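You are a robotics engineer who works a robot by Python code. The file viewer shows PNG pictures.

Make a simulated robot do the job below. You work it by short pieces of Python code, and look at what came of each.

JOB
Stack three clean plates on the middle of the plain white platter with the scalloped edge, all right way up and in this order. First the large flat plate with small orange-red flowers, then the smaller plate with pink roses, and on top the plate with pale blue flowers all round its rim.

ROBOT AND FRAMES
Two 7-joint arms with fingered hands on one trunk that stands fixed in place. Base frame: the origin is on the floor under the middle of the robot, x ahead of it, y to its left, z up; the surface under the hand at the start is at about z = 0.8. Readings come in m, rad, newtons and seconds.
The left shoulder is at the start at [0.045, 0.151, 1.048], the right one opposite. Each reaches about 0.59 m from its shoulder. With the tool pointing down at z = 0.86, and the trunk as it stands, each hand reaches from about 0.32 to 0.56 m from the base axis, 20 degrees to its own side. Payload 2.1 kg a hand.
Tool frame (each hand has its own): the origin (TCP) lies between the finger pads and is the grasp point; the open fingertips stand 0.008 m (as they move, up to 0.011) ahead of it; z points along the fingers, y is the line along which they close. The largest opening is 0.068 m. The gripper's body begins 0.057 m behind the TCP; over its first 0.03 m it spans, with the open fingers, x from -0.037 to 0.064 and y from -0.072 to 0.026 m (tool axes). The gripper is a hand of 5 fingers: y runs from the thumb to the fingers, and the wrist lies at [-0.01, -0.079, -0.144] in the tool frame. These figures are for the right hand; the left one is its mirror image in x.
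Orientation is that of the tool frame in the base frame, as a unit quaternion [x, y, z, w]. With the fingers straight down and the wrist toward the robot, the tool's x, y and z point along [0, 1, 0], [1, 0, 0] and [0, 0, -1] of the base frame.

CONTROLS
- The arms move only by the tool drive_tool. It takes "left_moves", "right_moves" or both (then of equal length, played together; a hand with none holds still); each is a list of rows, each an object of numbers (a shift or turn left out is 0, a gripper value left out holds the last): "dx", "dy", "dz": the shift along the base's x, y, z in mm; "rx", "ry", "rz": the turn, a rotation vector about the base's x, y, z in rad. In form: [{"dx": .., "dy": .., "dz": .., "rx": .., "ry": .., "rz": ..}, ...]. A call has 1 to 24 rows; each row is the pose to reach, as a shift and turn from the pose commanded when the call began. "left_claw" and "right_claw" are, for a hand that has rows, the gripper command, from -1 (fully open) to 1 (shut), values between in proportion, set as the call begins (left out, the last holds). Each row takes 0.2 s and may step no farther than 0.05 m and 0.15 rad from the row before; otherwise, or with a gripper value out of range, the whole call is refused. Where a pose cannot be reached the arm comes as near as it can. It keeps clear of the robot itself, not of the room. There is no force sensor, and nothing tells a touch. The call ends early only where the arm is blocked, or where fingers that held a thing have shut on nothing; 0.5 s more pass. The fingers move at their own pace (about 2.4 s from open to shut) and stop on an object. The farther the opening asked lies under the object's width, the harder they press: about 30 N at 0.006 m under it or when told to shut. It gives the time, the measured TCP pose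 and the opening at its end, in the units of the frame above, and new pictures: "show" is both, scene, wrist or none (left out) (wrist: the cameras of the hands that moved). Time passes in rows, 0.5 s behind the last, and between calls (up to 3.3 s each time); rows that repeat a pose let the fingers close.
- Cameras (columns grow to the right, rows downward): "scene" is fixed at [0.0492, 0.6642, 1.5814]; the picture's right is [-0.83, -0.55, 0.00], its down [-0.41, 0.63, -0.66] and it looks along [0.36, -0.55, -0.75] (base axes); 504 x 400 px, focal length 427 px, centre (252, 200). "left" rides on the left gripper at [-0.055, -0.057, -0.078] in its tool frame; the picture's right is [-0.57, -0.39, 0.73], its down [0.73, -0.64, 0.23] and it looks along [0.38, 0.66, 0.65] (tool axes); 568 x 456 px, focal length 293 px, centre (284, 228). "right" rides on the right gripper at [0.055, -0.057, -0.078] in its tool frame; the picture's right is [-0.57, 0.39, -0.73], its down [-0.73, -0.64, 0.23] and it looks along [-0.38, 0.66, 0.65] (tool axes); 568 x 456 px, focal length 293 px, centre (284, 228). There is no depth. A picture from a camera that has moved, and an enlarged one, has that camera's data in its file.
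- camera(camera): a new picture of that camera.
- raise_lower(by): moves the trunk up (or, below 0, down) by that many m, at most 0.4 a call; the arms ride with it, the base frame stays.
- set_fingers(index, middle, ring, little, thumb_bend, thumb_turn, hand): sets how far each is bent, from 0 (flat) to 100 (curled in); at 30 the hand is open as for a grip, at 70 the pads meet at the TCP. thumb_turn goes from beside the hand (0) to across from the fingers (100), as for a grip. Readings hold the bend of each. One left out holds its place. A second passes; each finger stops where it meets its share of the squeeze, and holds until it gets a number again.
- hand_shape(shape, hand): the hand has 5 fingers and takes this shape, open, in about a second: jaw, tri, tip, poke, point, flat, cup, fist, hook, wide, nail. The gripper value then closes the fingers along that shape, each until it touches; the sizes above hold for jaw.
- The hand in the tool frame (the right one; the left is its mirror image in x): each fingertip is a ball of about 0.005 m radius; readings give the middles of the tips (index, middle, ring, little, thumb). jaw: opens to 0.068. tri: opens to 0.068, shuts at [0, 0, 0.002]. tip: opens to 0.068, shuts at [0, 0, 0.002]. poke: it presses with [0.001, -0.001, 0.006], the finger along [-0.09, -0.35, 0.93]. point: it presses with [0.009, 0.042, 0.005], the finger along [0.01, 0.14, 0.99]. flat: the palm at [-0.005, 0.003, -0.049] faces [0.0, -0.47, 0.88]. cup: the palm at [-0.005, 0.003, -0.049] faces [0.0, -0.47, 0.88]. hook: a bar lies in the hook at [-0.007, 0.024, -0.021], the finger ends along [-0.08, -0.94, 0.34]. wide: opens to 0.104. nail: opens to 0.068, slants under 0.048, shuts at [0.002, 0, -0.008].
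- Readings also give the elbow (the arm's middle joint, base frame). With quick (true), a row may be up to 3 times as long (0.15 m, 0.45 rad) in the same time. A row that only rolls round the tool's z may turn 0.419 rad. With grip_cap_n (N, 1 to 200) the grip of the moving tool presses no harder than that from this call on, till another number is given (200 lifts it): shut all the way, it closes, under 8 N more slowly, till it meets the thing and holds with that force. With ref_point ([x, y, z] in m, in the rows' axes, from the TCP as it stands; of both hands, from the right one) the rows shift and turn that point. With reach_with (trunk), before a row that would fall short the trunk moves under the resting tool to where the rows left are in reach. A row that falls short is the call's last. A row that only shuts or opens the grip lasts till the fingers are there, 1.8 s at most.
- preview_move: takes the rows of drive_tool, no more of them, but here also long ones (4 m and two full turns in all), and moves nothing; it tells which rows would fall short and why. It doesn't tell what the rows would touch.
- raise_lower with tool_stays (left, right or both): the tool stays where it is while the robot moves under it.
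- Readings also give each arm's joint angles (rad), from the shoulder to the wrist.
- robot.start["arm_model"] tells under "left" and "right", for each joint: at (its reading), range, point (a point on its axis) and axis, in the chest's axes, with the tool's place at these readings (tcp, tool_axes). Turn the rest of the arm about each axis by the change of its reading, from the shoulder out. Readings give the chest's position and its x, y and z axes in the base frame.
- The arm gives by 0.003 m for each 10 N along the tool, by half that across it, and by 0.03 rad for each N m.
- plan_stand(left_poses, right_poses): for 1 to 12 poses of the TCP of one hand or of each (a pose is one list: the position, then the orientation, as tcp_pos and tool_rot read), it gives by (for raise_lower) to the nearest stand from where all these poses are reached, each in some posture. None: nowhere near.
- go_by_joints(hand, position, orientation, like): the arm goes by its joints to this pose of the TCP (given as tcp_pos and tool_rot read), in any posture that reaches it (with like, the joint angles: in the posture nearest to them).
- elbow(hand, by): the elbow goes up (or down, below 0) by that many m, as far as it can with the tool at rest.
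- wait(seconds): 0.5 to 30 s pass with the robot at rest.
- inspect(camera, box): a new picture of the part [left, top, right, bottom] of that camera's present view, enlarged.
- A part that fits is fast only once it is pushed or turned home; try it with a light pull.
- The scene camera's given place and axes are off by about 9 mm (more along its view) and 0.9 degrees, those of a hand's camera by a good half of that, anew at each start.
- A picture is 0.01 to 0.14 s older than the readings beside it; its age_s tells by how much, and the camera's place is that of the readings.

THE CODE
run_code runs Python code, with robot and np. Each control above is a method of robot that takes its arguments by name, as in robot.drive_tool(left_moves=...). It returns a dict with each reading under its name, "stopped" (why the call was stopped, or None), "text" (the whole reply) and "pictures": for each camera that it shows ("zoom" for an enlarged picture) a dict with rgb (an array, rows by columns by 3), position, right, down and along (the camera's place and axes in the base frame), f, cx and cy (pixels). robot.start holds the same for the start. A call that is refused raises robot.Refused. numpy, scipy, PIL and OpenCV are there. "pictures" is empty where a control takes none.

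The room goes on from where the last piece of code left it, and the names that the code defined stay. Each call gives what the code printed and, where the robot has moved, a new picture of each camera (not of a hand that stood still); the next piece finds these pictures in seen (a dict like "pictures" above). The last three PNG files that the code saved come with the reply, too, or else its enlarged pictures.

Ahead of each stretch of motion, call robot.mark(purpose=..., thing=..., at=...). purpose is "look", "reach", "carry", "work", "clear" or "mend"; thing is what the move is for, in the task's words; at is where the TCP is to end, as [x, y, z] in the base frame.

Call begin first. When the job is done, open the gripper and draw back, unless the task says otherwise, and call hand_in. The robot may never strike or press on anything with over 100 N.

Request:
begin()

```text
The code runs in /workdir/runs/start0.
time: 0.0
left_tcp_pos: [0.2751, 0.2892, 1.0334]
left_tool_rot: [0.707, 0.708, 0.0, 0.0]
left_grip_width: 0.0675
left_shape: jaw
left_bend: [30.0, 30.0, 30.0, 30.0, 30.0, 97.0]
left_fingertips: [[-0.0044, 0.0381, 0.002], [0.0065, 0.0389, 0.0025], [0.018, 0.0391, 0.0001], [0.0282, 0.0372, -0.0121], [0.001, -0.0387, 0.0012]]
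left_joint angles: [0.328, 1.421, 0.606, 2.149, 1.545, -1.785, 0.499]
left_elbow: [0.0711, 0.3697, 1.0372]
right_tcp_pos: [0.4083, 0.0464, 1.0896]
right_tool_rot: [0.706, 0.708, -0.001, 0.001]
right_grip_width: 0.0676
right_shape: jaw
right_bend: [30.0, 30.0, 30.0, 30.0, 30.0, 97.0]
right_fingertips: [[0.0044, 0.0379, 0.0018], [-0.0076, 0.0396, 0.0035], [-0.0182, 0.039, -0.0002], [-0.0285, 0.0371, -0.0121], [0.0001, -0.0385, 0.0011]]
right_joint angles: [2.128, 0.021, -1.319, 1.124, -1.864, 1.698, -2.084]
right_elbow: [0.2442, -0.131, 1.151]
trunk travel left (down, up): [-0.289, 0.615]
chest position: [0.03, 0.0034, 1.05]
chest axes: [[0.9931, 0.0001, -0.1176], [-0.0004, 1.0, -0.0021], [0.1176, 0.0022, 0.9931]]
at 0 s; pictures: scene, right, left
```

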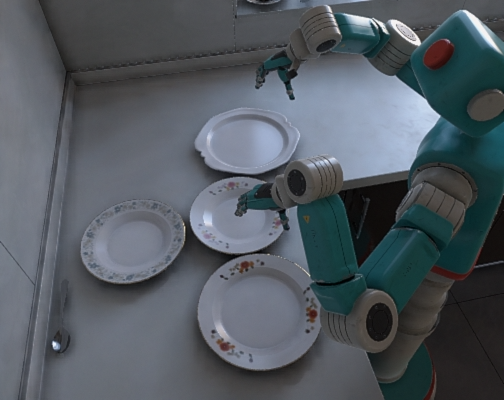

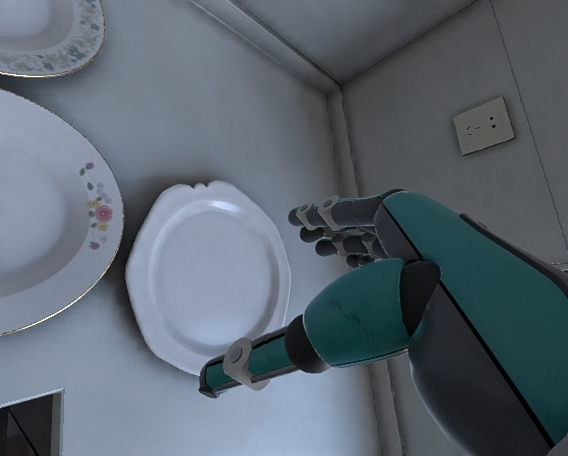

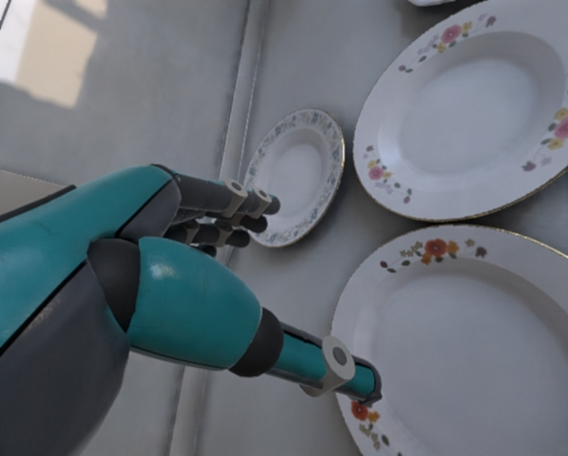

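```python
import numpy as np, json
from PIL import Image
S=robot.start
print(S.keys())
print(S['arm_model'])
for k,p in S['pictures'].items():
    print(k,{a:(b if a!='rgb' else b.shape) for a,b in p.items()})
P0=S['pictures']
r=robot.inspect(camera='scene',box=[170,90,340,230]); print(r['text']); Z1=r['pictures']['zoom']
print({a:(b if a!='rgb' else b.shape) for a,b in Z1.items()})
r=robot.inspect(camera='scene',box=[60,170,230,310]); Z2=r['pictures']['zoom']
r=robot.inspect(camera='scene',box=[175,240,355,390]); Z3=r['pictures']['zoom']
```

```text
dict_keys(['stopped', 'text', 'time', 'left_tcp_pos', 'left_tool_rot', 'left_grip_width', 'left_shape', 'left_bend', 'left_fingertips', 'left_joint angles', 'left_elbow', 'right_tcp_pos', 'right_tool_rot', 'right_grip_width', 'right_shape', 'right_bend', 'right_fingertips', 'right_joint angles', 'right_elbow', 'trunk travel left (down, up)', 'chest position', 'chest axes', 'pictures', 'arm_model'])
{'left': {'at': [0.32882, 1.42087, 0.60493, 2.14763, 1.54462, -1.7853, 0.49864], 'range': [[-1.15192, 2.96706], [-0.40143, 2.56563], [-2.56563, 2.56563], [0.03491, 2.51327], [-2.86234, 2.86234], [-2.00713, 2.00713], [-3.00197, 3.00197]], 'point': [[0.0157, 0.0894, 0.0001], [0.0157, 0.1486, 0.0002], [0.0189, 0.2134, -0.0089], [0.0414, 0.3667, -0.0099], [0.081, 0.3586, 0.0464], [0.1456, 0.2943, 0.1488], [0.1837, 0.2945, 0.1092]], 'axis': [[0.0003, -1.0, -0.0021], [0.9451, -0.0005, 0.3268], [-0.0486, -0.9891, 0.1391], [0.8033, -0.1215, -0.5831], [-0.4711, 0.4695, -0.7468], [-0.3433, -0.8774, -0.3351], [-0.6937, -0.0036, 0.7203]], 'slides': [False, False, False, False, False, False, False], 'tcp': [0.2416, 0.285, 0.0155], 'tool_axes': [[-0.0013, 1.0, 0.0038], [0.9927, 0.0009, 0.1206], [0.1206, 0.0039, -0.9927]]}, 'right': {'at': [2.12721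, 0.02112, -1.31947, 1.12452, -1.86419, 1.69751, -2.08357], 'range': [[-1.15192, 2.96706], [-0.40143, 2.56563], [-2.56563, 2.56563], [0.03491, 2.51327], [-2.86234, 2.86234], [-2.00713, 2.00713], [-3.00197, 3.00197]], 'point': [[0.0158, -0.0939, -0.0003], [0.0158, -0.1531, -0.0004], [0.0713, -0.1545, 0.0344], [0.1978, -0.1333, 0.1213], [0.2353, -0.0887, 0.1588], [0.2711, 0.0297, 0.2179], [0.3093, 0.0298, 0.1783]], 'axis': [[0.0003, -1.0, -0.0021], [0.5317, 0.0019, -0.847], [0.8468, -0.022, 0.5315], [-0.5193, -0.2506, 0.817], [0.2615, 0.8636, 0.4311], [-0.6286, 0.4913, -0.6029], [0.6935, 0.0033, -0.7204]], 'slides': [False, False, False, False, False, False, False], 'tcp': [0.3671, 0.0401, 0.0847], 'tool_axes': [[-0.0016, 1.0, 0.003], [0.9927, 0.0013, 0.1203], [0.1203, 0.0031, -0.9927]]}}
scene {'position': array([0.0492, 0.6642, 1.5814]), 'right': array([-0.8348, -0.5505,  0.    ]), 'down': array([-0.4124,  0.6255, -0.6623]), 'along': array([ 0.3646, -0.5529, -0.7492]), 'f': 427.0, 'cx': 252.0, 'cy': 200.0, 'age_s': 0.109, 'rgb': (400, 504, 3)}
right {'position': array([0.3524, 0.1002, 1.1665]), 'right': array([ 0.3887, -0.5657,  0.7272]), 'down': array([-0.6392, -0.7341, -0.2295]), 'along': array([ 0.6636, -0.3756, -0.6469]), 'f': 292.6, 'cx': 284.0, 'cy': 228.0, 'age_s': 0.019, 'rgb': (456, 568, 3)}
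left {'position': array([0.2191, 0.2338, 1.1126]), 'right': array([-0.387 , -0.5671, -0.7271]), 'down': array([-0.6425,  0.7314, -0.2286]), 'along': array([ 0.6614,  0.3788, -0.6474]), 'f': 292.6, 'cx': 284.0, 'cy': 228.0, 'age_s': 0.03, 'rgb': (456, 568, 3)}
2.86 times; it has an f, cx and cy of its own
{'position': array([0.0492, 0.6642, 1.5814]), 'right': array([-0.8348, -0.5505,  0.    ]), 'down': array([-0.4124,  0.6255, -0.6623]), 'along': array([ 0.3646, -0.5529, -0.7492]), 'f': 1220.0, 'cx': 243.4, 'cy': 314.3, 'age_s': 0.109, 'rgb': (400, 504, 3)}
at 0 s; pictures: 002_zoom.png, 003_zoom.png, 004_zoom.png
```

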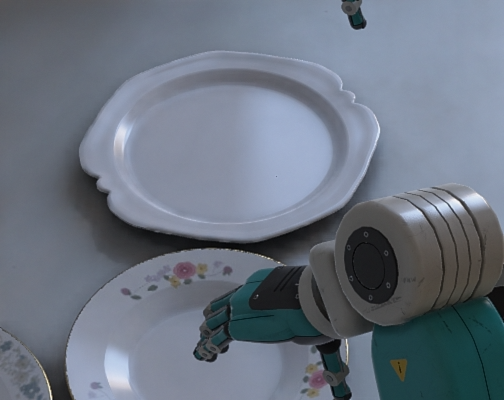

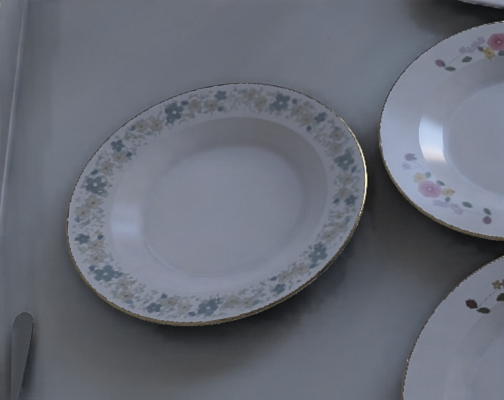

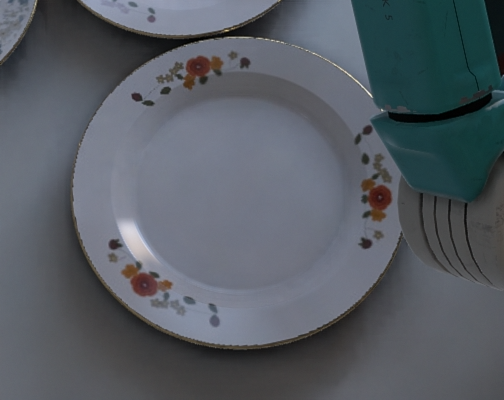

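```python
import cv2
def ray(p,u,v):
    d=p['along']+p['right']*(u-p['cx'])/p['f']+p['down']*(v-p['cy'])/p['f']
    return d/np.linalg.norm(d)
def unproj(p,u,v,z):
    d=ray(p,u,v); t=(z-p['position'][2])/d[2]; return p['position']+t*d
def proj(p,X):
    X=np.atleast_2d(X)-p['position']
    w=X@p['along']
    return np.stack([p['cx']+p['f']*(X@p['right'])/w,p['cy']+p['f']*(X@p['down'])/w],-1)
def save(p,name,scale=2,gamma=1.0):
    im=p['rgb'] if isinstance(p,dict) else p
    im=cv2.resize(im,None,fx=scale,fy=scale,interpolation=cv2.INTER_CUBIC)
    if gamma!=1: im=(255*(im/255.)**gamma).astype(np.uint8)
    Image.fromarray(im).save(name)
save(P0['scene'],'s.png',2.5,0.7)
save(P0['left'],'l.png',2,0.7)
save(P0['right'],'r.png',2,0.7)
sc=P0['scene']
for n,uv in dict(platter=(247,141),rose=(238,215),orange=(260,311),blue=(133,241),spoon=(60,340),edge1=(343,182),edge2=(410,170),edge3=(366,350),edge4=(383,398)).items():
    print(n,unproj(sc,*uv,0.82).round(3),unproj(sc,*uv,0.80).round(3))
```

```text
platter [ 0.549 -0.068  0.82 ] [ 0.562 -0.088  0.8  ]
rose [0.421 0.159 0.82 ] [0.431 0.145 0.8  ]
orange [0.249 0.333 0.82 ] [0.254 0.324 0.8  ]
blue [0.572 0.346 0.82 ] [0.585 0.338 0.8  ]
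spoon [0.526 0.585 0.82 ] [0.538 0.583 0.8  ]
edge1 [ 0.265 -0.071  0.82 ] [ 0.27 -0.09  0.8 ]
edge2 [ 0.141 -0.203  0.82 ] [ 0.143 -0.226  0.8  ]
edge3 [0.047 0.292 0.82 ] [0.047 0.282 0.8  ]
edge4 [-0.01   0.353  0.82 ] [-0.012  0.345  0.8  ]
at 0 s; pictures: s.png, l.png, r.png
```

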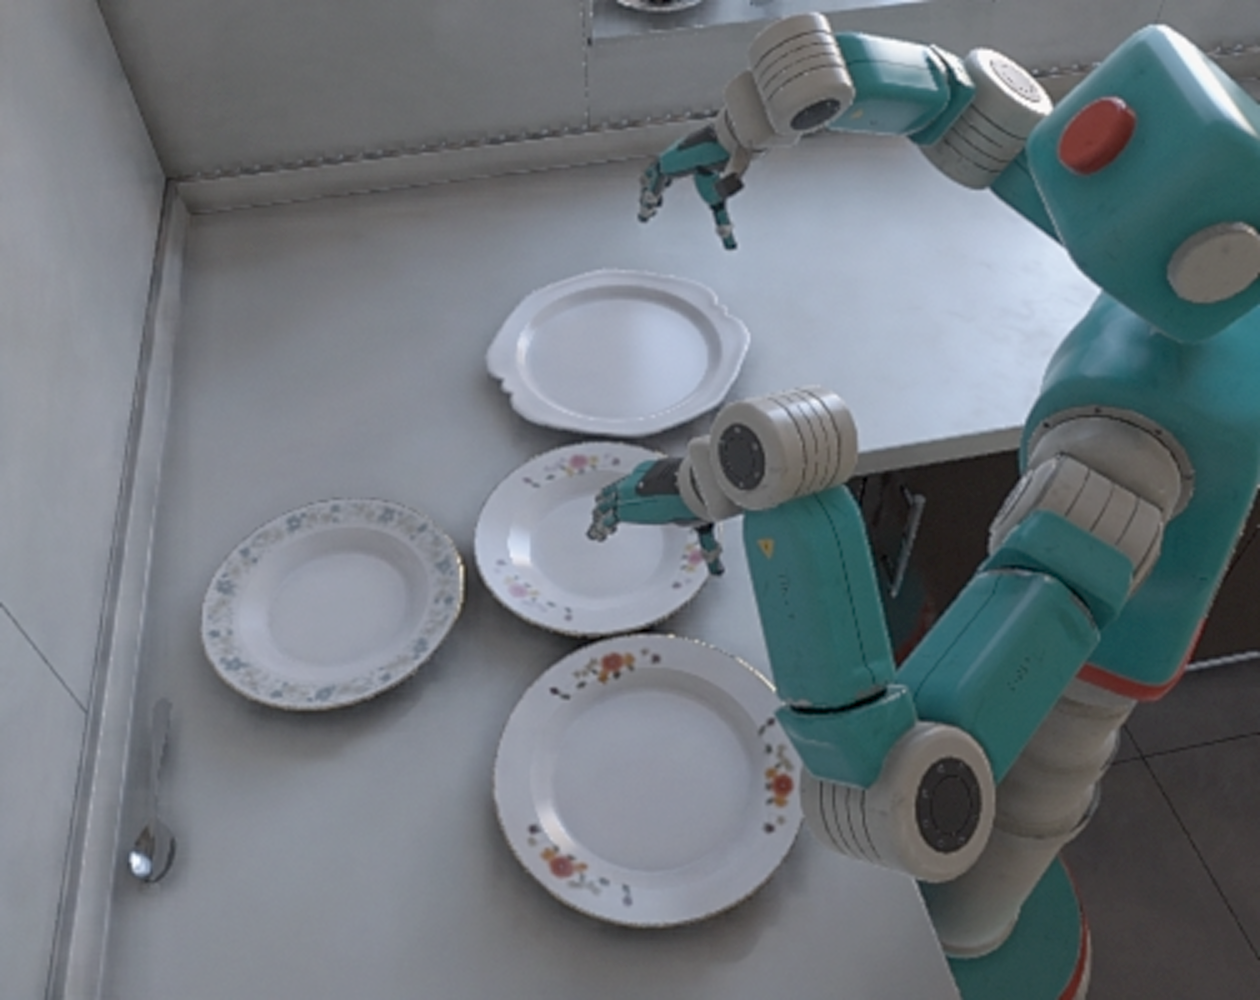

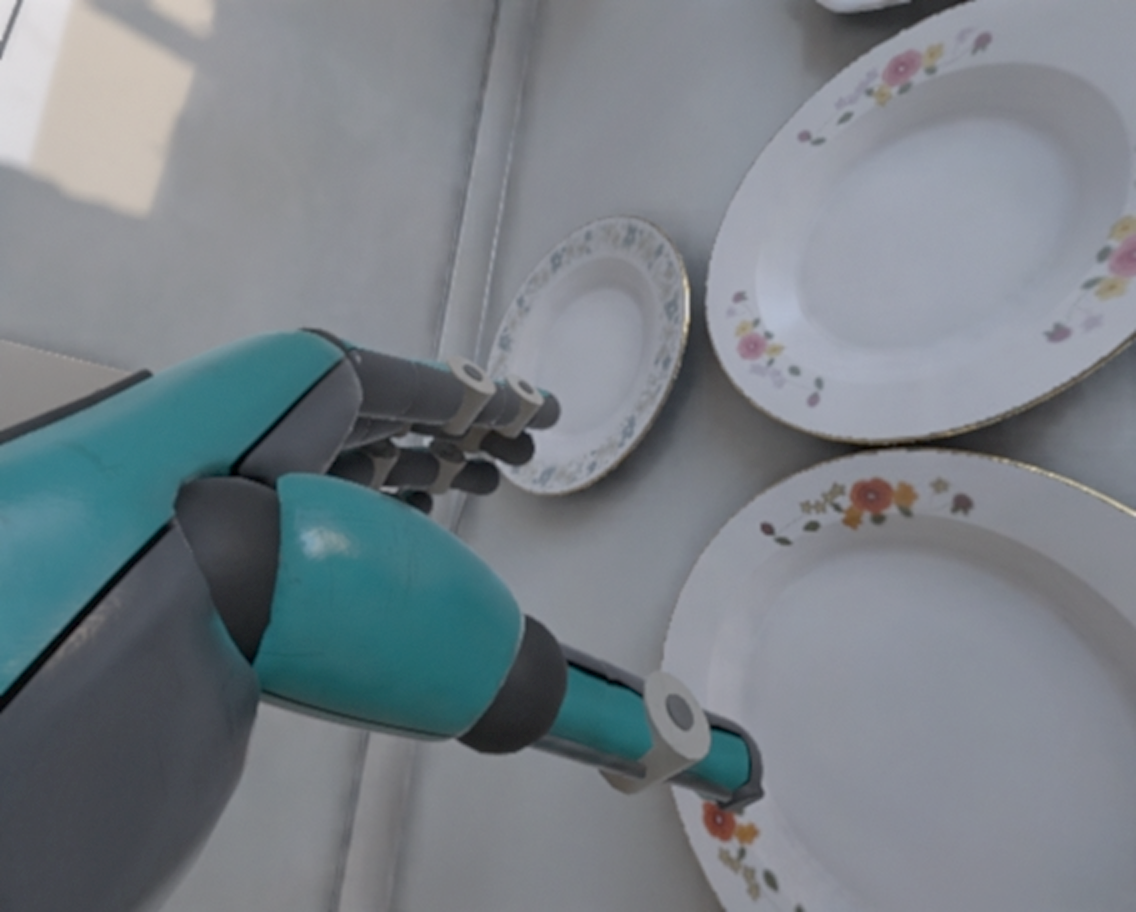

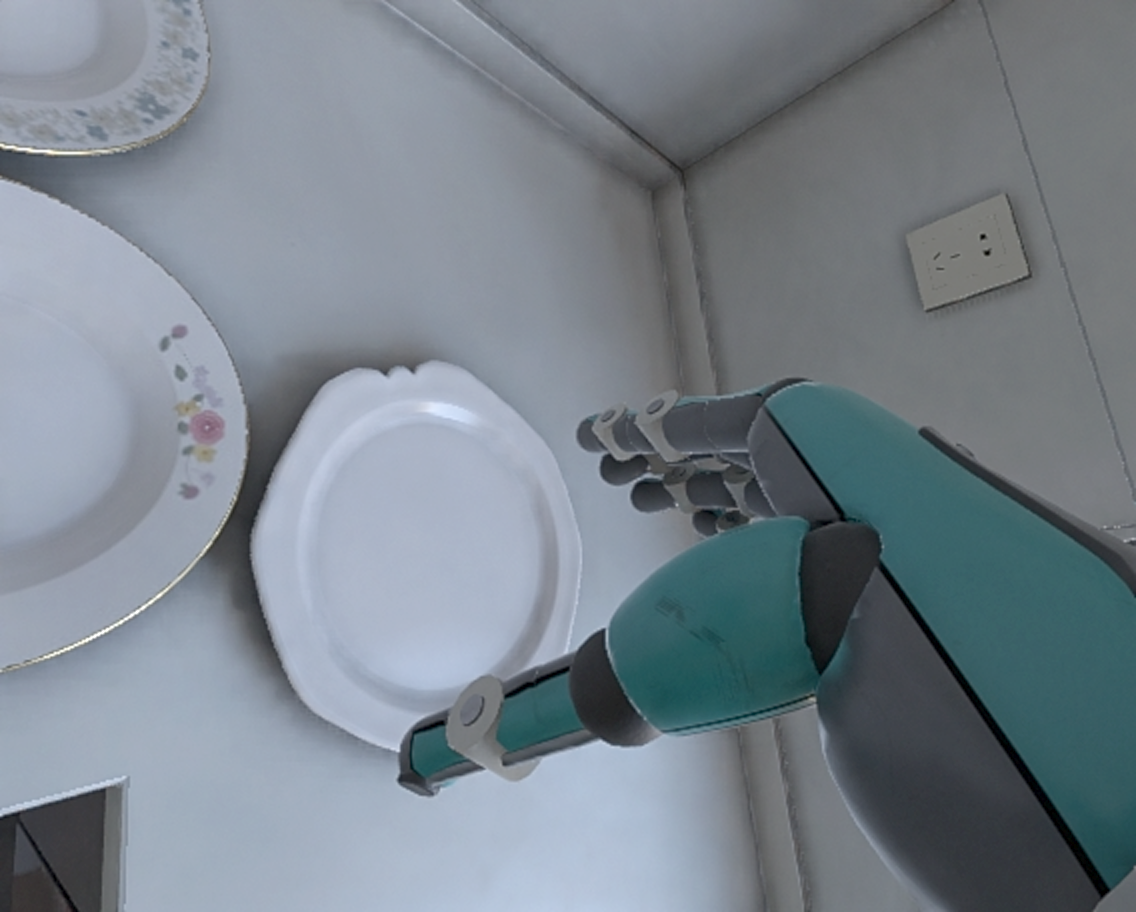

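```python
def mosaic(cam,box=None,k=3):
    base=robot.camera(camera=cam)['pictures'][cam]
    H,W=base['rgb'].shape[:2]
    if box is None: box=[0,0,W,H]
    w,h=W/k,H/k
    out=np.zeros((int((box[3]-box[1])*k),int((box[2]-box[0])*k),3),np.uint8)
    M=dict(base); M['f']=base['f']*k; M['cx']=(base['cx']-box[0])*k; M['cy']=(base['cy']-box[1])*k
    nx=int(np.ceil((box[2]-box[0])/(w-4))); ny=int(np.ceil((box[3]-box[1])/(h-4)))
    for i in range(nx):
        for j in range(ny):
            l=min(box[0]+i*(w-4),W-w); t=min(box[1]+j*(h-4),H-h)
            z=robot.inspect(camera=cam,box=[int(l),int(t),int(l+w),int(t+h)])['pictures']['zoom']
            s=M['f']/z['f']
            A=np.array([[s,0,M['cx']-s*z['cx']+0.5*s-0.5],[0,s,M['cy']-s*z['cy']+0.5*s-0.5]])
            im=cv2.warpAffine(z['rgb'],A,(out.shape[1],out.shape[0]),flags=cv2.INTER_LINEAR)
            m=cv2.warpAffine(np.full(z['rgb'].shape[:2],255,np.uint8),A,(out.shape[1],out.shape[0]))>254
            out[m]=im[m]
    M['rgb']=out
    return M
Ms=mosaic('scene',[40,90,420,400],4)
Ml=mosaic('left',[220,0,568,456],3)
Mr=mosaic('right',[0,0,320,456],3)
save(Ms,'s.png',1,0.7);save(Ml,'l.png',1,0.7);save(Mr,'r.png',1,0.7)
```

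```text
at 0 s; pictures: s.png, l.png, r.png
```

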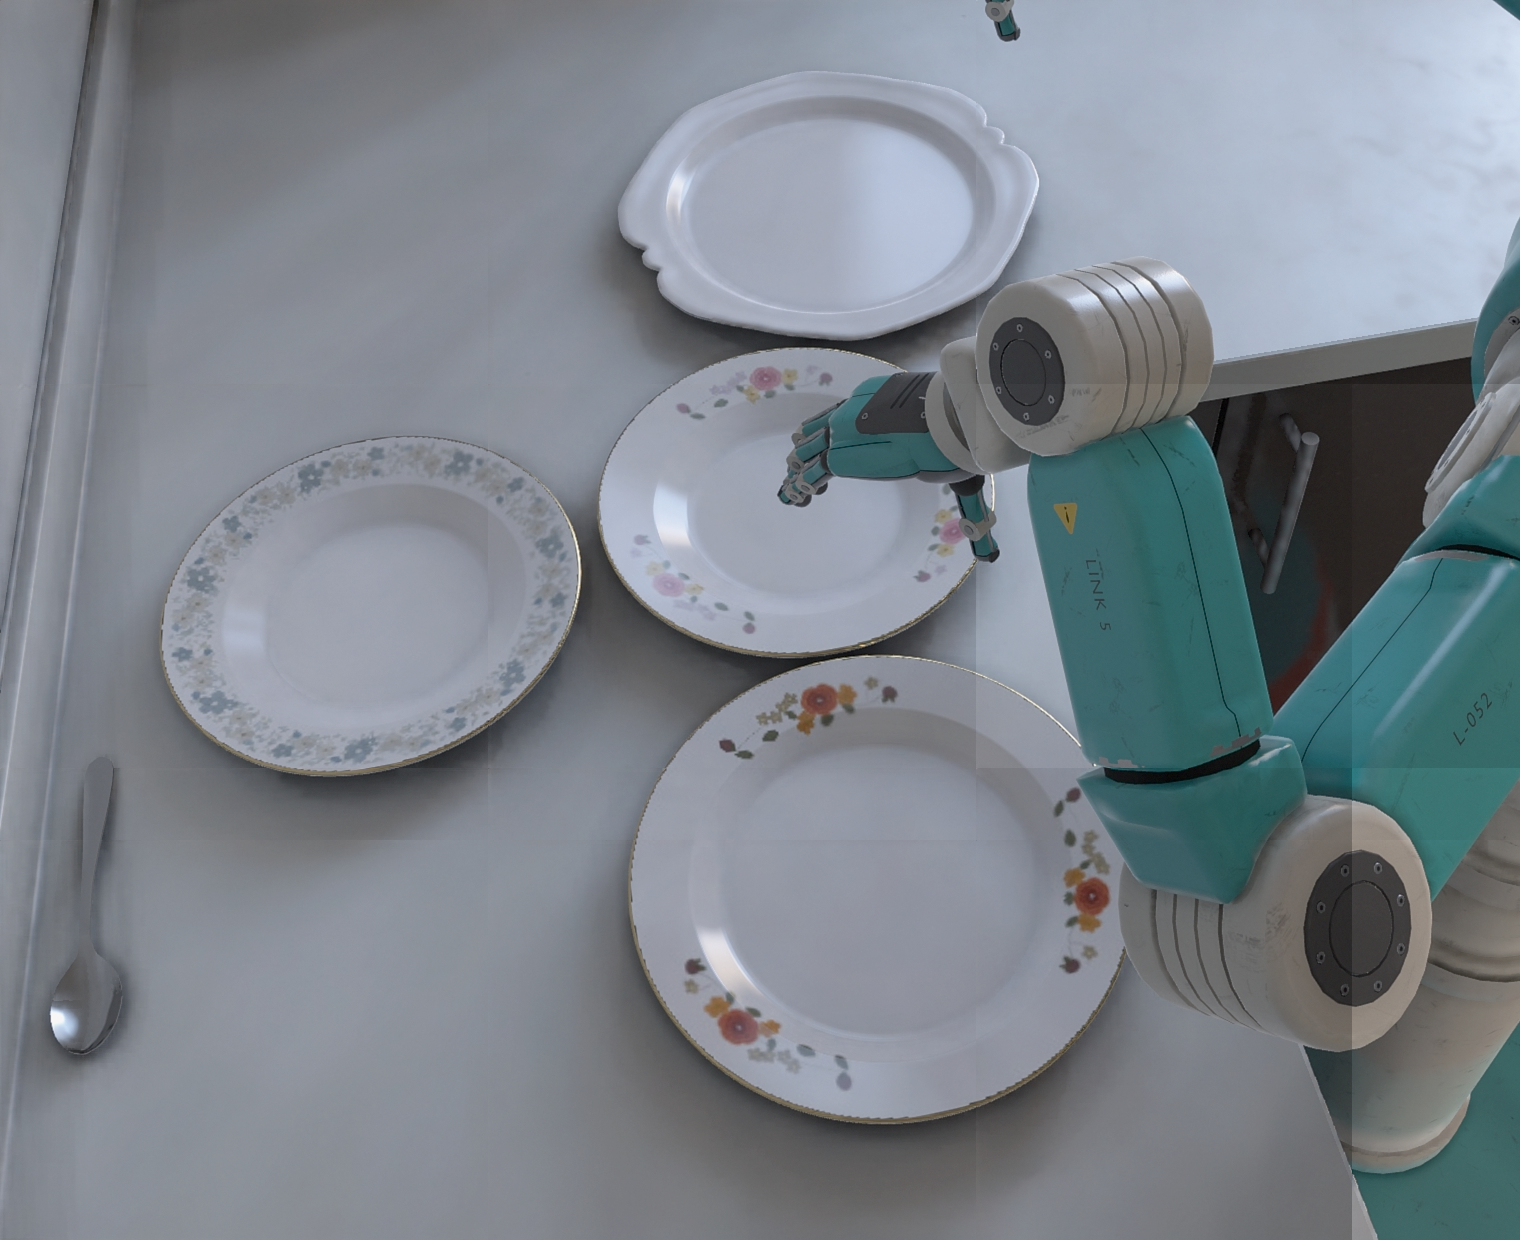

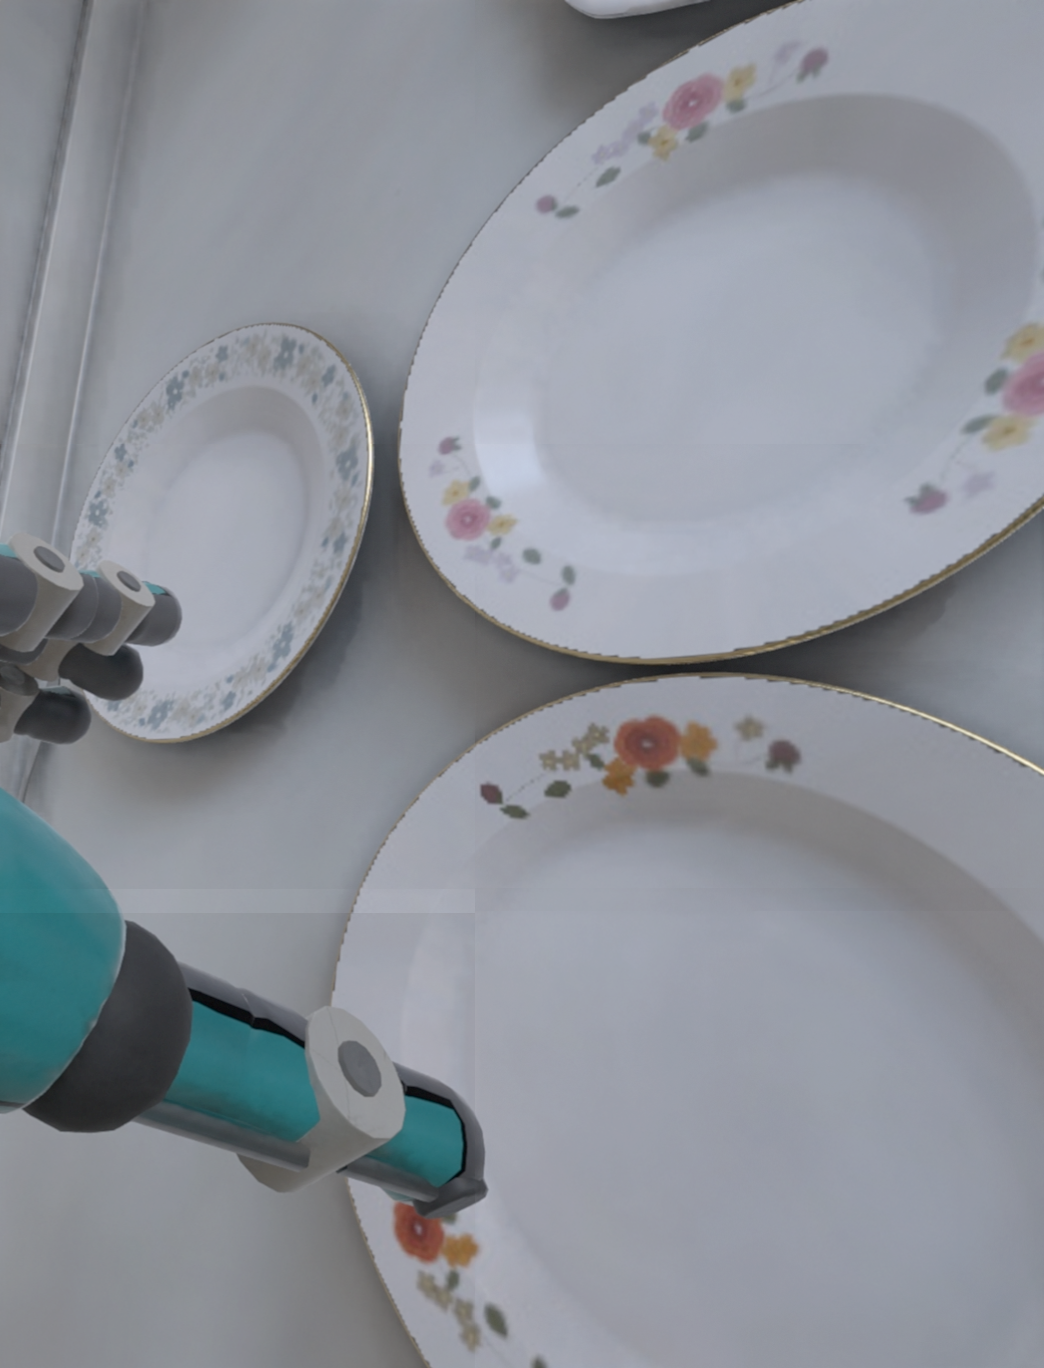

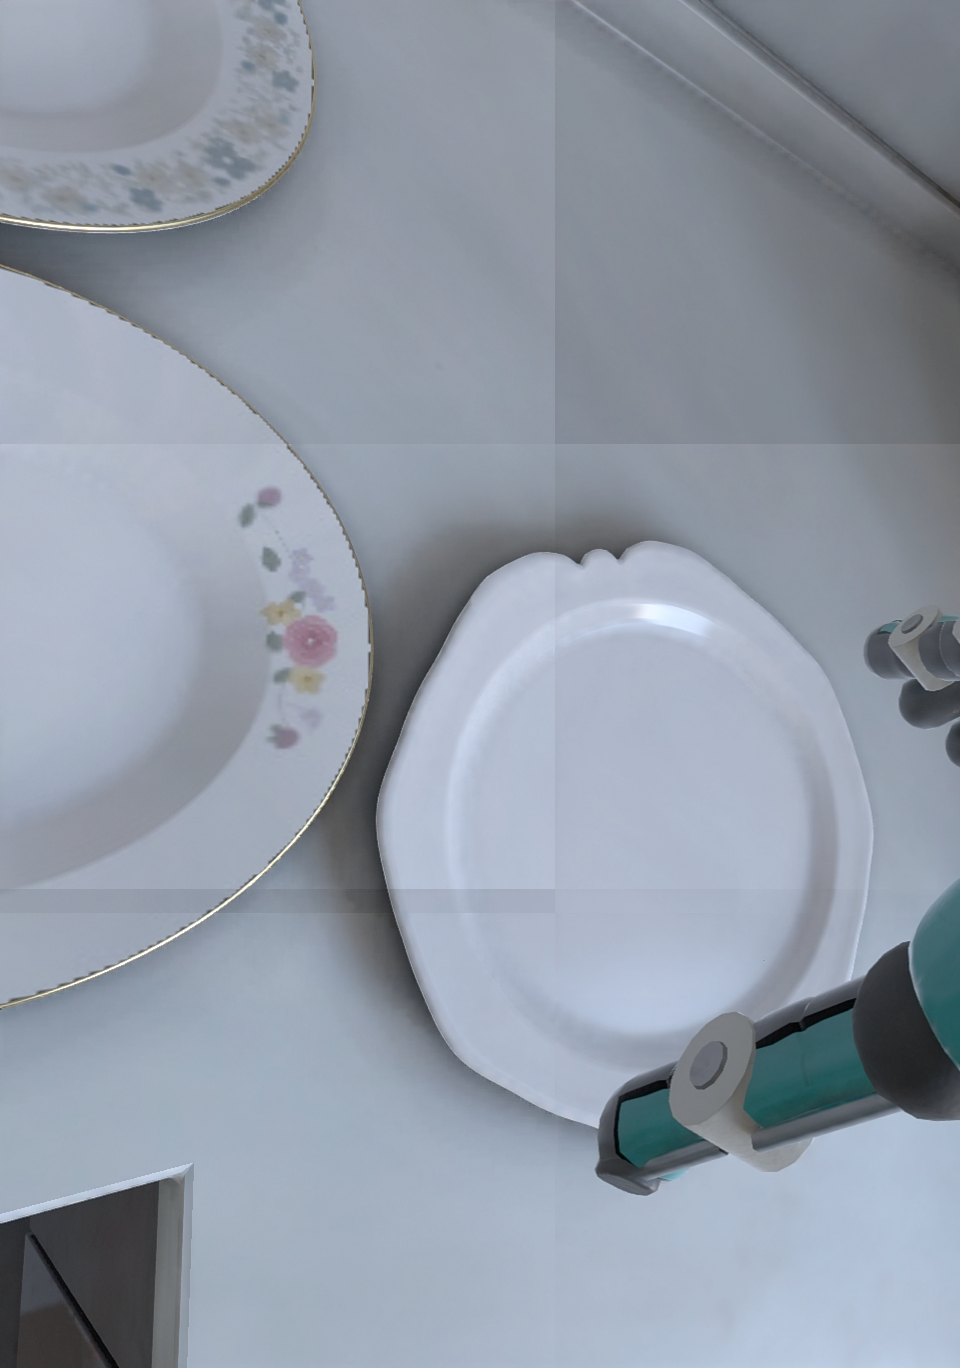

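```python
from scipy.optimize import least_squares
from scipy.spatial.transform import Rotation as Rot
from scipy.ndimage import map_coordinates, gaussian_filter
cams={'s':Ms,'l':Ml,'r':Mr}
pts={
('blue','s'):[(400,436),(480,449),(550,497),(581,570),(560,650),(500,715),(420,757),(330,772),(240,751),(180,700),(161,630),(185,560),(240,497),(320,452)],
('rose','s'):[(800,347),(700,369),(630,425),(599,505),(625,585),(700,638),(790,654),(880,636),(950,595),(993,500),(880,359)],
('orange','s'):[(875,655),(780,675),(700,727),(645,810),(631,890),(655,980),(720,1062),(800,1106),(885,1118),(980,1098),(1060,1048),(1115,965),(1050,717),(970,671)],
('blue','l'):[(270,323),(335,350),(371,450),(355,550),(300,660),(230,720),(160,740),(85,520),(120,430),(190,355)],
('rose','l'):[(790,5),(650,72),(540,162),(450,280),(400,440),(420,545),(500,625),(640,661),(800,638),(950,572),(1035,508)],
('orange','l'):[(700,674),(850,692),(1030,765),(560,702),(440,775),(360,890),(333,990),(355,1210),(420,1350)],
('blue','r'):[(302,5),(314,80),(295,155),(220,212),(110,229),(5,218)],
('rose','r'):[(5,266),(150,333),(280,440),(350,555),(372,660),(345,770),(270,865),(150,950),(10,1005)],
}
def refine(M,P,n=8):
    P=np.array(P,float)
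    g=gaussian_filter(M['rgb'].astype(float),(1,1,0))
    score=(g[...,0]+g[...,1])/2/(g[...,2]+5)   # goldness
    # initial circle at z=.825
    X=np.array([unproj(M,u,v,0.825) for u,v in P])
    A=np.c_[2*X[:,:2],np.ones(len(X))]; s=np.linalg.lstsq(A,(X[:,:2]**2).sum(1),rcond=None)[0]
    c=s[:2]; R=np.sqrt(s[2]+c@c)
    out=[]
    for x in X:
        a0=np.arctan2(x[1]-c[1],x[0]-c[0])
        aa=a0+np.linspace(-.04,.04,15)
        rr=np.linspace(-.004,.004,81)
        prof=[]
        for dr in rr:
            uv=proj(M,np.c_[c[0]+(R+dr)*np.cos(aa),c[1]+(R+dr)*np.sin(aa),np.full(len(aa),.825)])
            prof.append(map_coordinates(score,[uv[:,1]-.5,uv[:,0]-.5],order=1,mode='nearest').mean())
        dr=rr[np.argmax(prof)]
        out.append(proj(M,[c[0]+(R+dr)*np.cos(a0),c[1]+(R+dr)*np.sin(a0),.825])[0])
    return np.array(out),c,R
rp={}
for k,P in pts.items():
    rp[k],c,R=refine(cams[k[1]],P); print(k,c.round(4),R.round(4),np.linalg.norm(rp[k]-np.array(P),axis=1).round(1))
feat={
'rose1':{'s':(765,378),'l':(693,102),'r':(310,641)},
'rose2':{'s':(668,584),'l':(468,519)},
'rb1':{'s':(683,408),'l':(546,204),'r':(269,496)},
'rb2':{'s':(825,379),'l':(814,62),'r':(285,738)},
'rb3':{'s':(749,628),'l':(560,599)},
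'rb4':{'s':(922,576),'l':(929,500)},
'or1':{'s':(819,699),'l':(647,743)},
'or2':{'s':(738,1027),'l':(418,1230)},
'ob1':{'s':(727,745),'l':(490,794)},
'ob2':{'s':(889,694),'l':(784,754)},
'n1':{'s':(646,250),'r':(621,560)},
'n2':{'s':(660,271),'r':(581,566)},
}
def tri(obs,cams):
    A=np.zeros((3,3));b=np.zeros(3)
    for c,uv in obs.items():
        d=ray(cams[c],*uv);Pm=np.eye(3)-np.outer(d,d);A+=Pm;b+=Pm@cams[c]['position']
    return np.linalg.solve(A,b)
for k,o in feat.items():
    X=tri(o,cams);print(k,X.round(4),[ (proj(cams[c],X)[0]-uv).round(1) for c,uv in o.items()])
```

```text
('blue', 's') [0.5732 0.3414] 0.1125 [0.5 2.3 3.  0.6 1.9 0.2 1.  1.6 3.8 2.4 0.6 2.4 1.5 1.7]
('rose', 's') [0.4213 0.1538] 0.114 [1.5 0.1 0.8 1.5 0.5 0.5 1.5 2.4 0.6 0.5 0.8]
('orange', 's') [0.2529 0.3262] 0.1209 [0.4 0.5 0.9 1.  1.7 4.7 4.  2.4 3.5 5.  4.7 5.2 0.8 0.2]
('blue', 'l') [0.5848 0.3509] 0.1155 [0.5 0.6 0.5 0.9 3.4 0.1 1.7 4.5 0.1 0.4]
('rose', 'l') [0.4272 0.1628] 0.1158 [2.3 0.3 1.6 0.2 1.5 0.8 0.3 0.8 0.4 1.6 1. ]
('orange', 'l') [0.2556 0.3361] 0.1231 [0.3 0.8 1.5 1.9 1.1 0.9 1.2 0.7 2.5]
('blue', 'r') [0.5864 0.3558] 0.1163 [1.6 0.8 0.5 0.3 2.6 2.5]
('rose', 'r') [0.4299 0.1691] 0.1132 [0.7 0.3 3.1 4.3 0.3 1.6 0.9 0.6 1.5]
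rose1 [0.4851 0.1017 0.8359] [array([-7.1, -0.9]), array([-2.8, -5.8]), array([-10.5,  13.6])]
rose2 [0.4364 0.2549 0.8372] [array([-0.7, -1.5]), array([1.2, 2.2])]
rb1 [0.5124 0.1474 0.8356] [array([-7.2, -2.2]), array([-1.1, -5.3]), array([-12.4,  11.1])]
rb2 [0.4557 0.0821 0.8346] [array([-8.3, -0.7]), array([-3.4, -5.6]), array([-10.9,  17. ])]
rb3 [0.383  0.2548 0.8382] [array([-1.6, -2.2]), array([2.7, 3.6])]
rb4 [0.3232 0.1779 0.8418] [array([-1.8, -1.6]), array([4.5, 3.4])]
or1 [0.3288 0.2696 0.8349] [array([-2.5, -2.2]), array([4.3, 4.2])]
or2 [0.2639 0.4318 0.8306] [array([-3.9, -2.3]), array([4.5, 5.7])]
ob1 [0.3525 0.3175 0.8347] [array([-2.5, -2.6]), array([3.6, 4.2])]
ob2 [0.3011 0.2468 0.834 ] [array([-3.3, -2.3]), array([6.9, 5.3])]
n1 [0.6118 0.051  0.8405] [array([-3.2, -4.1]), array([-6. ,  4.1])]
n2 [0.5934 0.0607 0.8391] [array([-3.6, -4.1]), array([-6.2,  4.7])]
at 0 s; pictures: none, as the robot has not moved
```

```python
Za=robot.inspect(camera='scene',box=[240,45,324,112])['pictures']['zoom']
Zb=robot.inspect(camera='scene',box=[220,175,304,242])['pictures']['zoom']
def toolT(r,h):
    return np.array(r[h+'_tcp_pos']),Rot.from_quat(r[h+'_tool_rot'])
def draw(p,X,scale=2,gamma=.7,col=(255,0,0),rad=3):
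    im=cv2.resize(p['rgb'],None,fx=scale,fy=scale,interpolation=cv2.INTER_CUBIC)
    im=(255*(im/255.)**gamma).astype(np.uint8)
    for u,v in proj(p,X): cv2.circle(im,(int(round(u*scale)),int(round(v*scale))),rad,col,1)
    return im
ims=[]
for Z,h in((Za,'right'),(Zb,'left')):
    t,R=toolT(S,h); X=t+R.apply(S[h+'_fingertips'])
    print(proj(Z,X)*2)
    ims.append(draw(Z,X))
Image.fromarray(ims[0]).save('a.png');Image.fromarray(ims[1]).save('b.png')
ims=[]
for h in('right','left'):
    t,R=toolT(S,h); X=t+R.apply(S[h+'_fingertips']); print(proj(P0[h],X)*2)
    ims.append(draw(P0[h],X))
Image.fromarray(np.vstack([ims[0][300:850],ims[1][300:850]])).save('c.png')
```

```text
[[182.92289227 534.31896227]
 [213.06190148 505.22968646]
 [250.0106291  457.44542191]
 [293.21693233 370.81382254]
 [592.17242664 666.88511425]]
[[302.50126631 427.17559287]
 [254.26561018 476.97876072]
 [205.84792013 519.02908308]
 [172.12446926 517.23084253]
 [753.28610271 688.96842363]]
[[599.56910402 430.6904342 ]
 [624.46151315 466.09822101]
 [659.54020848 496.54480474]
 [722.87531128 524.18269126]
 [429.08299658 785.42823416]]
[[540.3814475  436.10750051]
 [515.61653312 468.71660038]
 [482.34422179 500.36098486]
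 [419.48381774 527.32752953]
 [704.65576854 790.38886094]]
at 0 s; pictures: a.png, b.png, c.png
```

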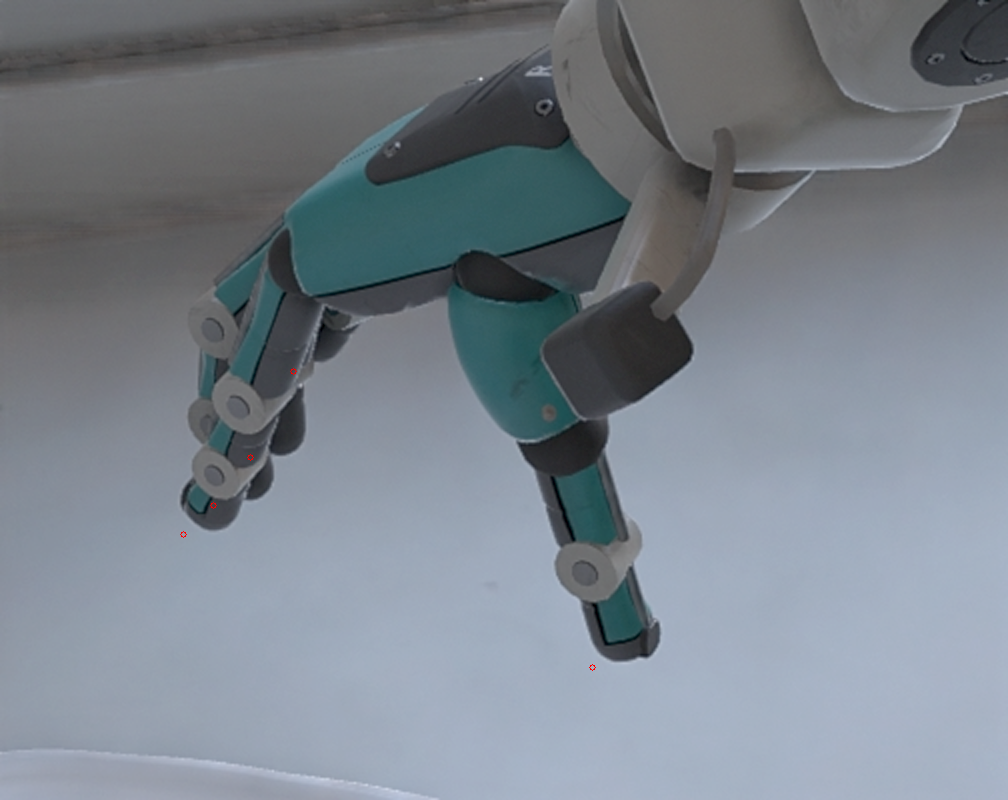

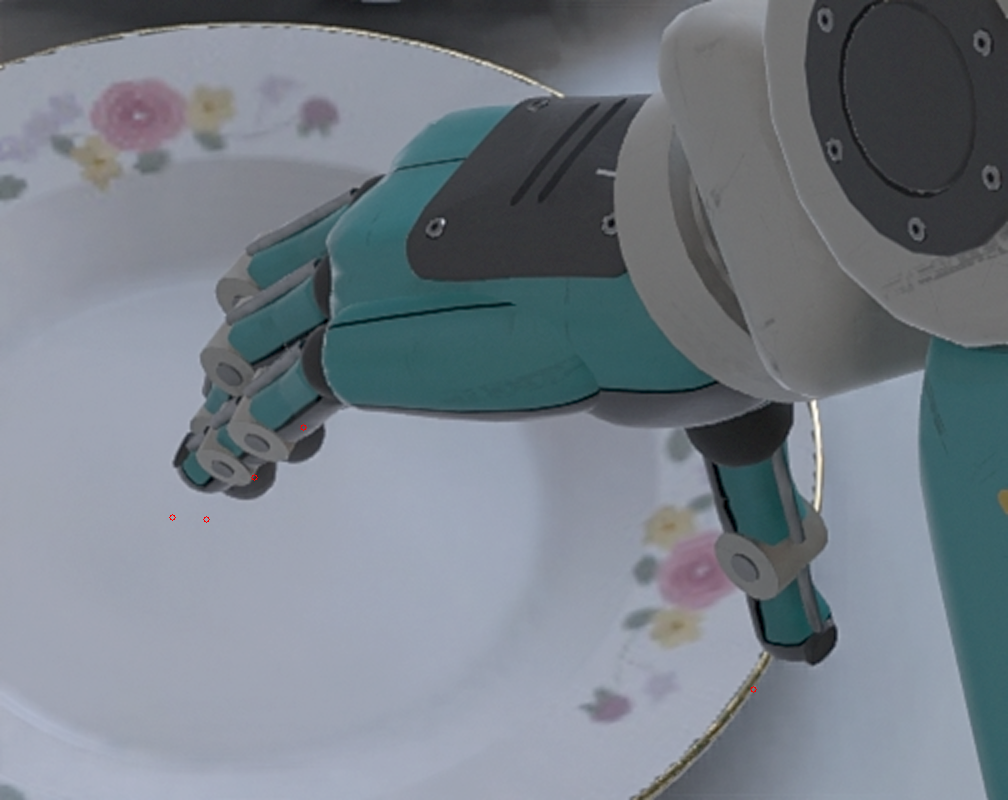

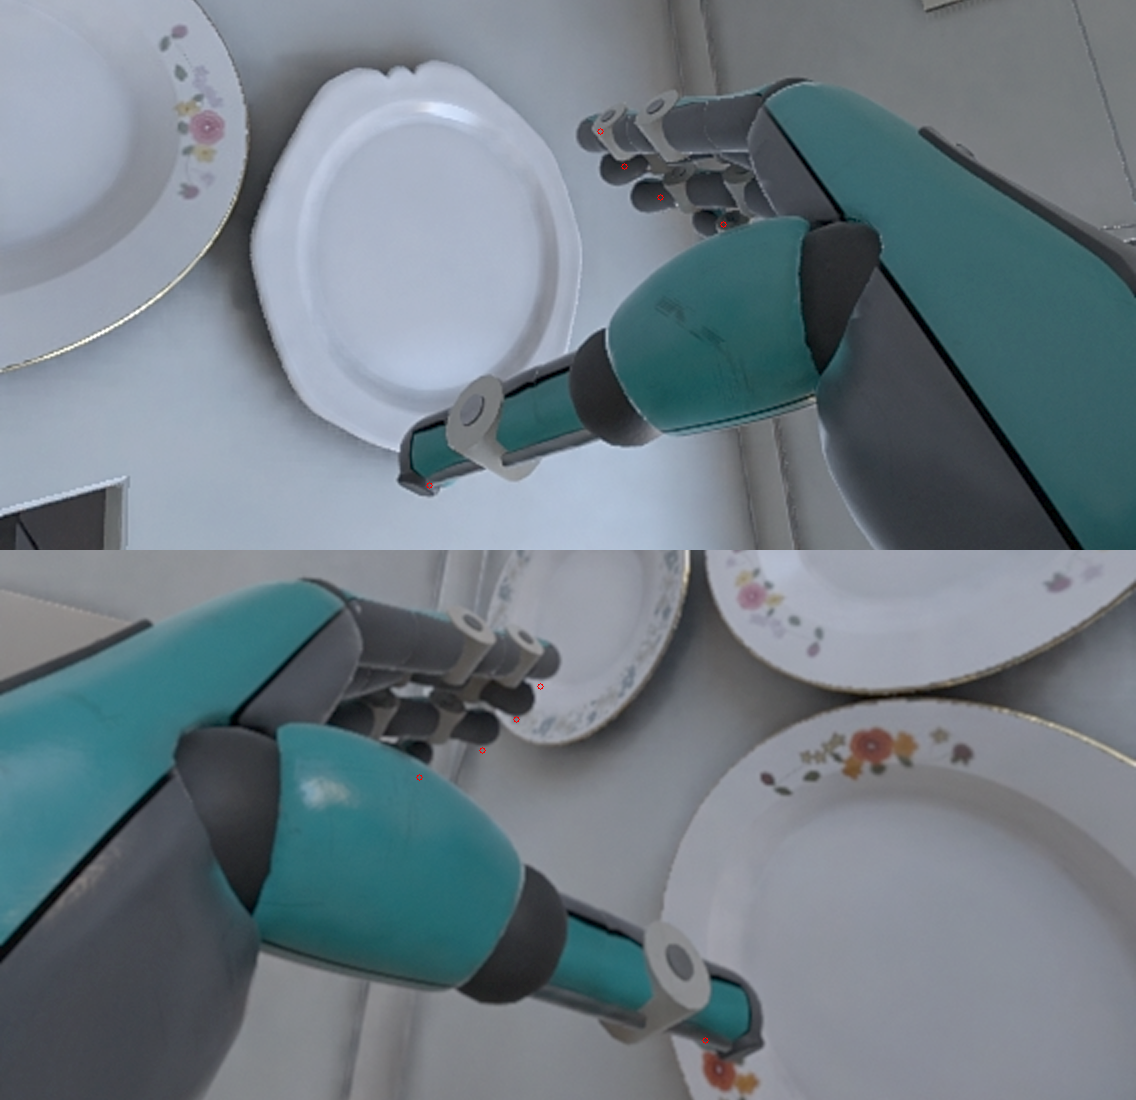

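```python
Zr1=robot.inspect(camera='right',box=[275,185,389,276])['pictures']['zoom']
Zr2=robot.inspect(camera='right',box=[180,325,294,416])['pictures']['zoom']
Zl1=robot.inspect(camera='left',box=[180,175,294,266])['pictures']['zoom']
Zl2=robot.inspect(camera='left',box=[290,325,404,416])['pictures']['zoom']
im=np.vstack([np.hstack([Zr1['rgb'],Zr2['rgb']]),np.hstack([Zl1['rgb'],Zl2['rgb']])])
save(im,'a.png',1,0.6); print(im.shape)
```

```text
(912, 1136, 3)
at 0 s; pictures: a.png
```

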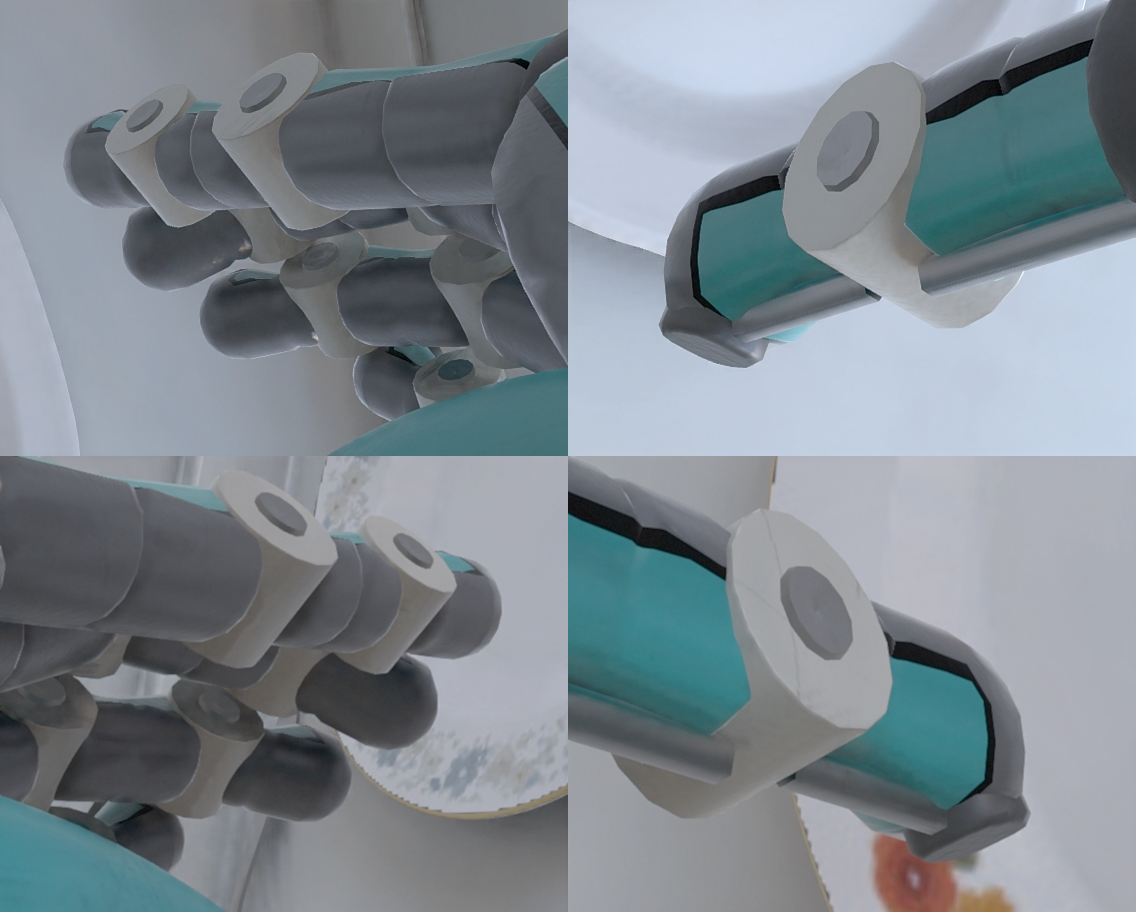

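```python
def corr(p,x):
    # x: 3 shift (camera axes), 3 turn (camera axes)
    B=np.c_[p['right'],p['down'],p['along']]
    B2=B@Rot.from_rotvec(x[3:6]).as_matrix()
    q=dict(p); q['position']=p['position']+B@x[:3]; q['right'],q['down'],q['along']=B2.T
    return q
tR,RR=toolT(S,'right'); tL,RL=toolT(S,'left')
tipsR=tR+RR.apply(S['right_fingertips']); tipsL=tL+RL.apply(S['left_fingertips'])
known=[] # cam, pic, X, uv, sigma(px of pic)
for i,uv in enumerate([(112,159),(168,245),(245,314),(392,383)]): known.append(('r',Zr1,tipsR[i],uv,5))
known.append(('r',Zr2,tipsR[4],(182,265),12))
for i,uv in enumerate([(450,151),(388,244),(303,318),(143,387)]): known.append(('l',Zl1,tipsL[i],uv,5))
known.append(('l',Zl2,tipsL[4],(350,282),12))
for i,uv in enumerate([(211,501),(245,472),(280,428),(325,338),(622,627)]): known.append(('s',Za,tipsR[i],np.array(uv)/2,3))
for i,uv in zip([1,2,3,4],[(298,435),(247,470),(207,464),(795,625)]): known.append(('s',Zb,tipsL[i],np.array(uv)/2,3))
pins=[((Zr2,(278,150)),(Zl2,(250,155)),(585,573)),((Zr1,(143,115)),(Zl1,(414,94)),(213,474)),((Zr1,(262,92)),(Zl1,(282,57)),(237,406))]
names=['blue','rose','orange']; fk=list(feat)
def unpack(x):
    C={'s':x[0:6],'l':x[6:12],'r':x[12:18]}
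    circ={n:x[18+4*i:22+4*i] for i,n in enumerate(names)}
    F={k:x[30+3*i:33+3*i] for i,k in enumerate(fk)}
    Pn=x[30+3*len(fk):].reshape(-1,3)
    return C,circ,F,Pn
def res(x):
    C,circ,F,Pn=unpack(x); r=[]
    r+=list(C['s']/[.005,.005,.009,.009,.009,.009])
    for c in 'lr': r+=list(C[c]/[.003,.003,.005,.0055,.0055,.0055])
    cc={c:corr(cams[c],C[c]) for c in cams}
    for (n,c),P in pts.items():
        q=circ[n]
        for u,v in P:
            X=unproj(cc[c],u,v,q[2]); r.append((np.hypot(*(X[:2]-q[:2]))-q[3])/.0008)
    for k in fk:
        for c,uv in feat[k].items(): r+=list((proj(cc[c],F[k])[0]-uv)/(1.2 if k[0]!='n' else 2.5))
    for c,p,X,uv,s in known: r+=list((proj(corr(p,C[c]),X)[0]-uv)/s)
    for X,(a,b,uv) in zip(Pn,pins):
        XR=tR+RR.apply(X); XL=tL+RL.apply(X*[-1,1,1])
        r+=list((proj(corr(a[0],C['r']),XR)[0]-a[1])/4)+list((proj(corr(b[0],C['l']),XL)[0]-b[1])/4)+list((proj(corr(Za,C['s']),XR)[0]-np.array(uv)/2)/2)
    return np.array(r)
x0=np.r_[np.zeros(18),[.58,.35,.83,.113],[.425,.16,.83,.113],[.255,.33,.83,.121],np.concatenate([tri(feat[k],cams) for k in fk]),[.005,-.037,-.015,.01,.04,-.01,.012,.04,-.02]]
sol=least_squares(res,x0,x_scale=.01)
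C,circ,F,Pn=unpack(sol.x)
cov=np.linalg.inv(sol.jac.T@sol.jac); sd=np.sqrt(np.diag(cov))
np.set_printoptions(suppress=True,precision=4,linewidth=160)
print(sol.cost*2,len(sol.fun)-len(x0))
print(C);print(circ);print(sd[18:30]);print(F);print(Pn)
cc={c:corr(cams[c],C[c]) for c in cams}
```

```text
135.3479499583015 137
{'s': array([ 0.0038,  0.0002, -0.0115, -0.009 , -0.0131,  0.0101]), 'l': array([-0.0005,  0.0054,  0.0038, -0.0017,  0.    ,  0.0029]), 'r': array([ 0.0011, -0.0012, -0.0096, -0.0056, -0.0025, -0.0143])}
{'blue': array([0.5787, 0.3558, 0.8249, 0.1137]), 'rose': array([0.4222, 0.17  , 0.826 , 0.1139]), 'orange': array([0.2541, 0.3416, 0.825 , 0.1215])}
[0.0013 0.0008 0.0015 0.0004 0.0009 0.0006 0.0014 0.0004 0.0007 0.0007 0.0011 0.0004]
{'rose1': array([0.4908, 0.1045, 0.8213]), 'rose2': array([0.4458, 0.2617, 0.8214]), 'rb1': array([0.5184, 0.1523, 0.8223]), 'rb2': array([0.4602, 0.084 , 0.8201]), 'rb3': array([0.3906, 0.2617, 0.8225]), 'rb4': array([0.3298, 0.1805, 0.8213]), 'or1': array([0.3339, 0.2773, 0.8202]), 'or2': array([0.266 , 0.4439, 0.8204]), 'ob1': array([0.358 , 0.3268, 0.8214]), 'ob2': array([0.3055, 0.2539, 0.8187]), 'n1': array([0.6294, 0.0481, 0.8171]), 'n2': array([0.6093, 0.0587, 0.8162])}
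[[ 0.0074 -0.0349 -0.0127]
 [ 0.0099  0.0343 -0.0079]
 [ 0.0113  0.0285 -0.0237]]
at 0 s; pictures: none, as the robot has not moved
```

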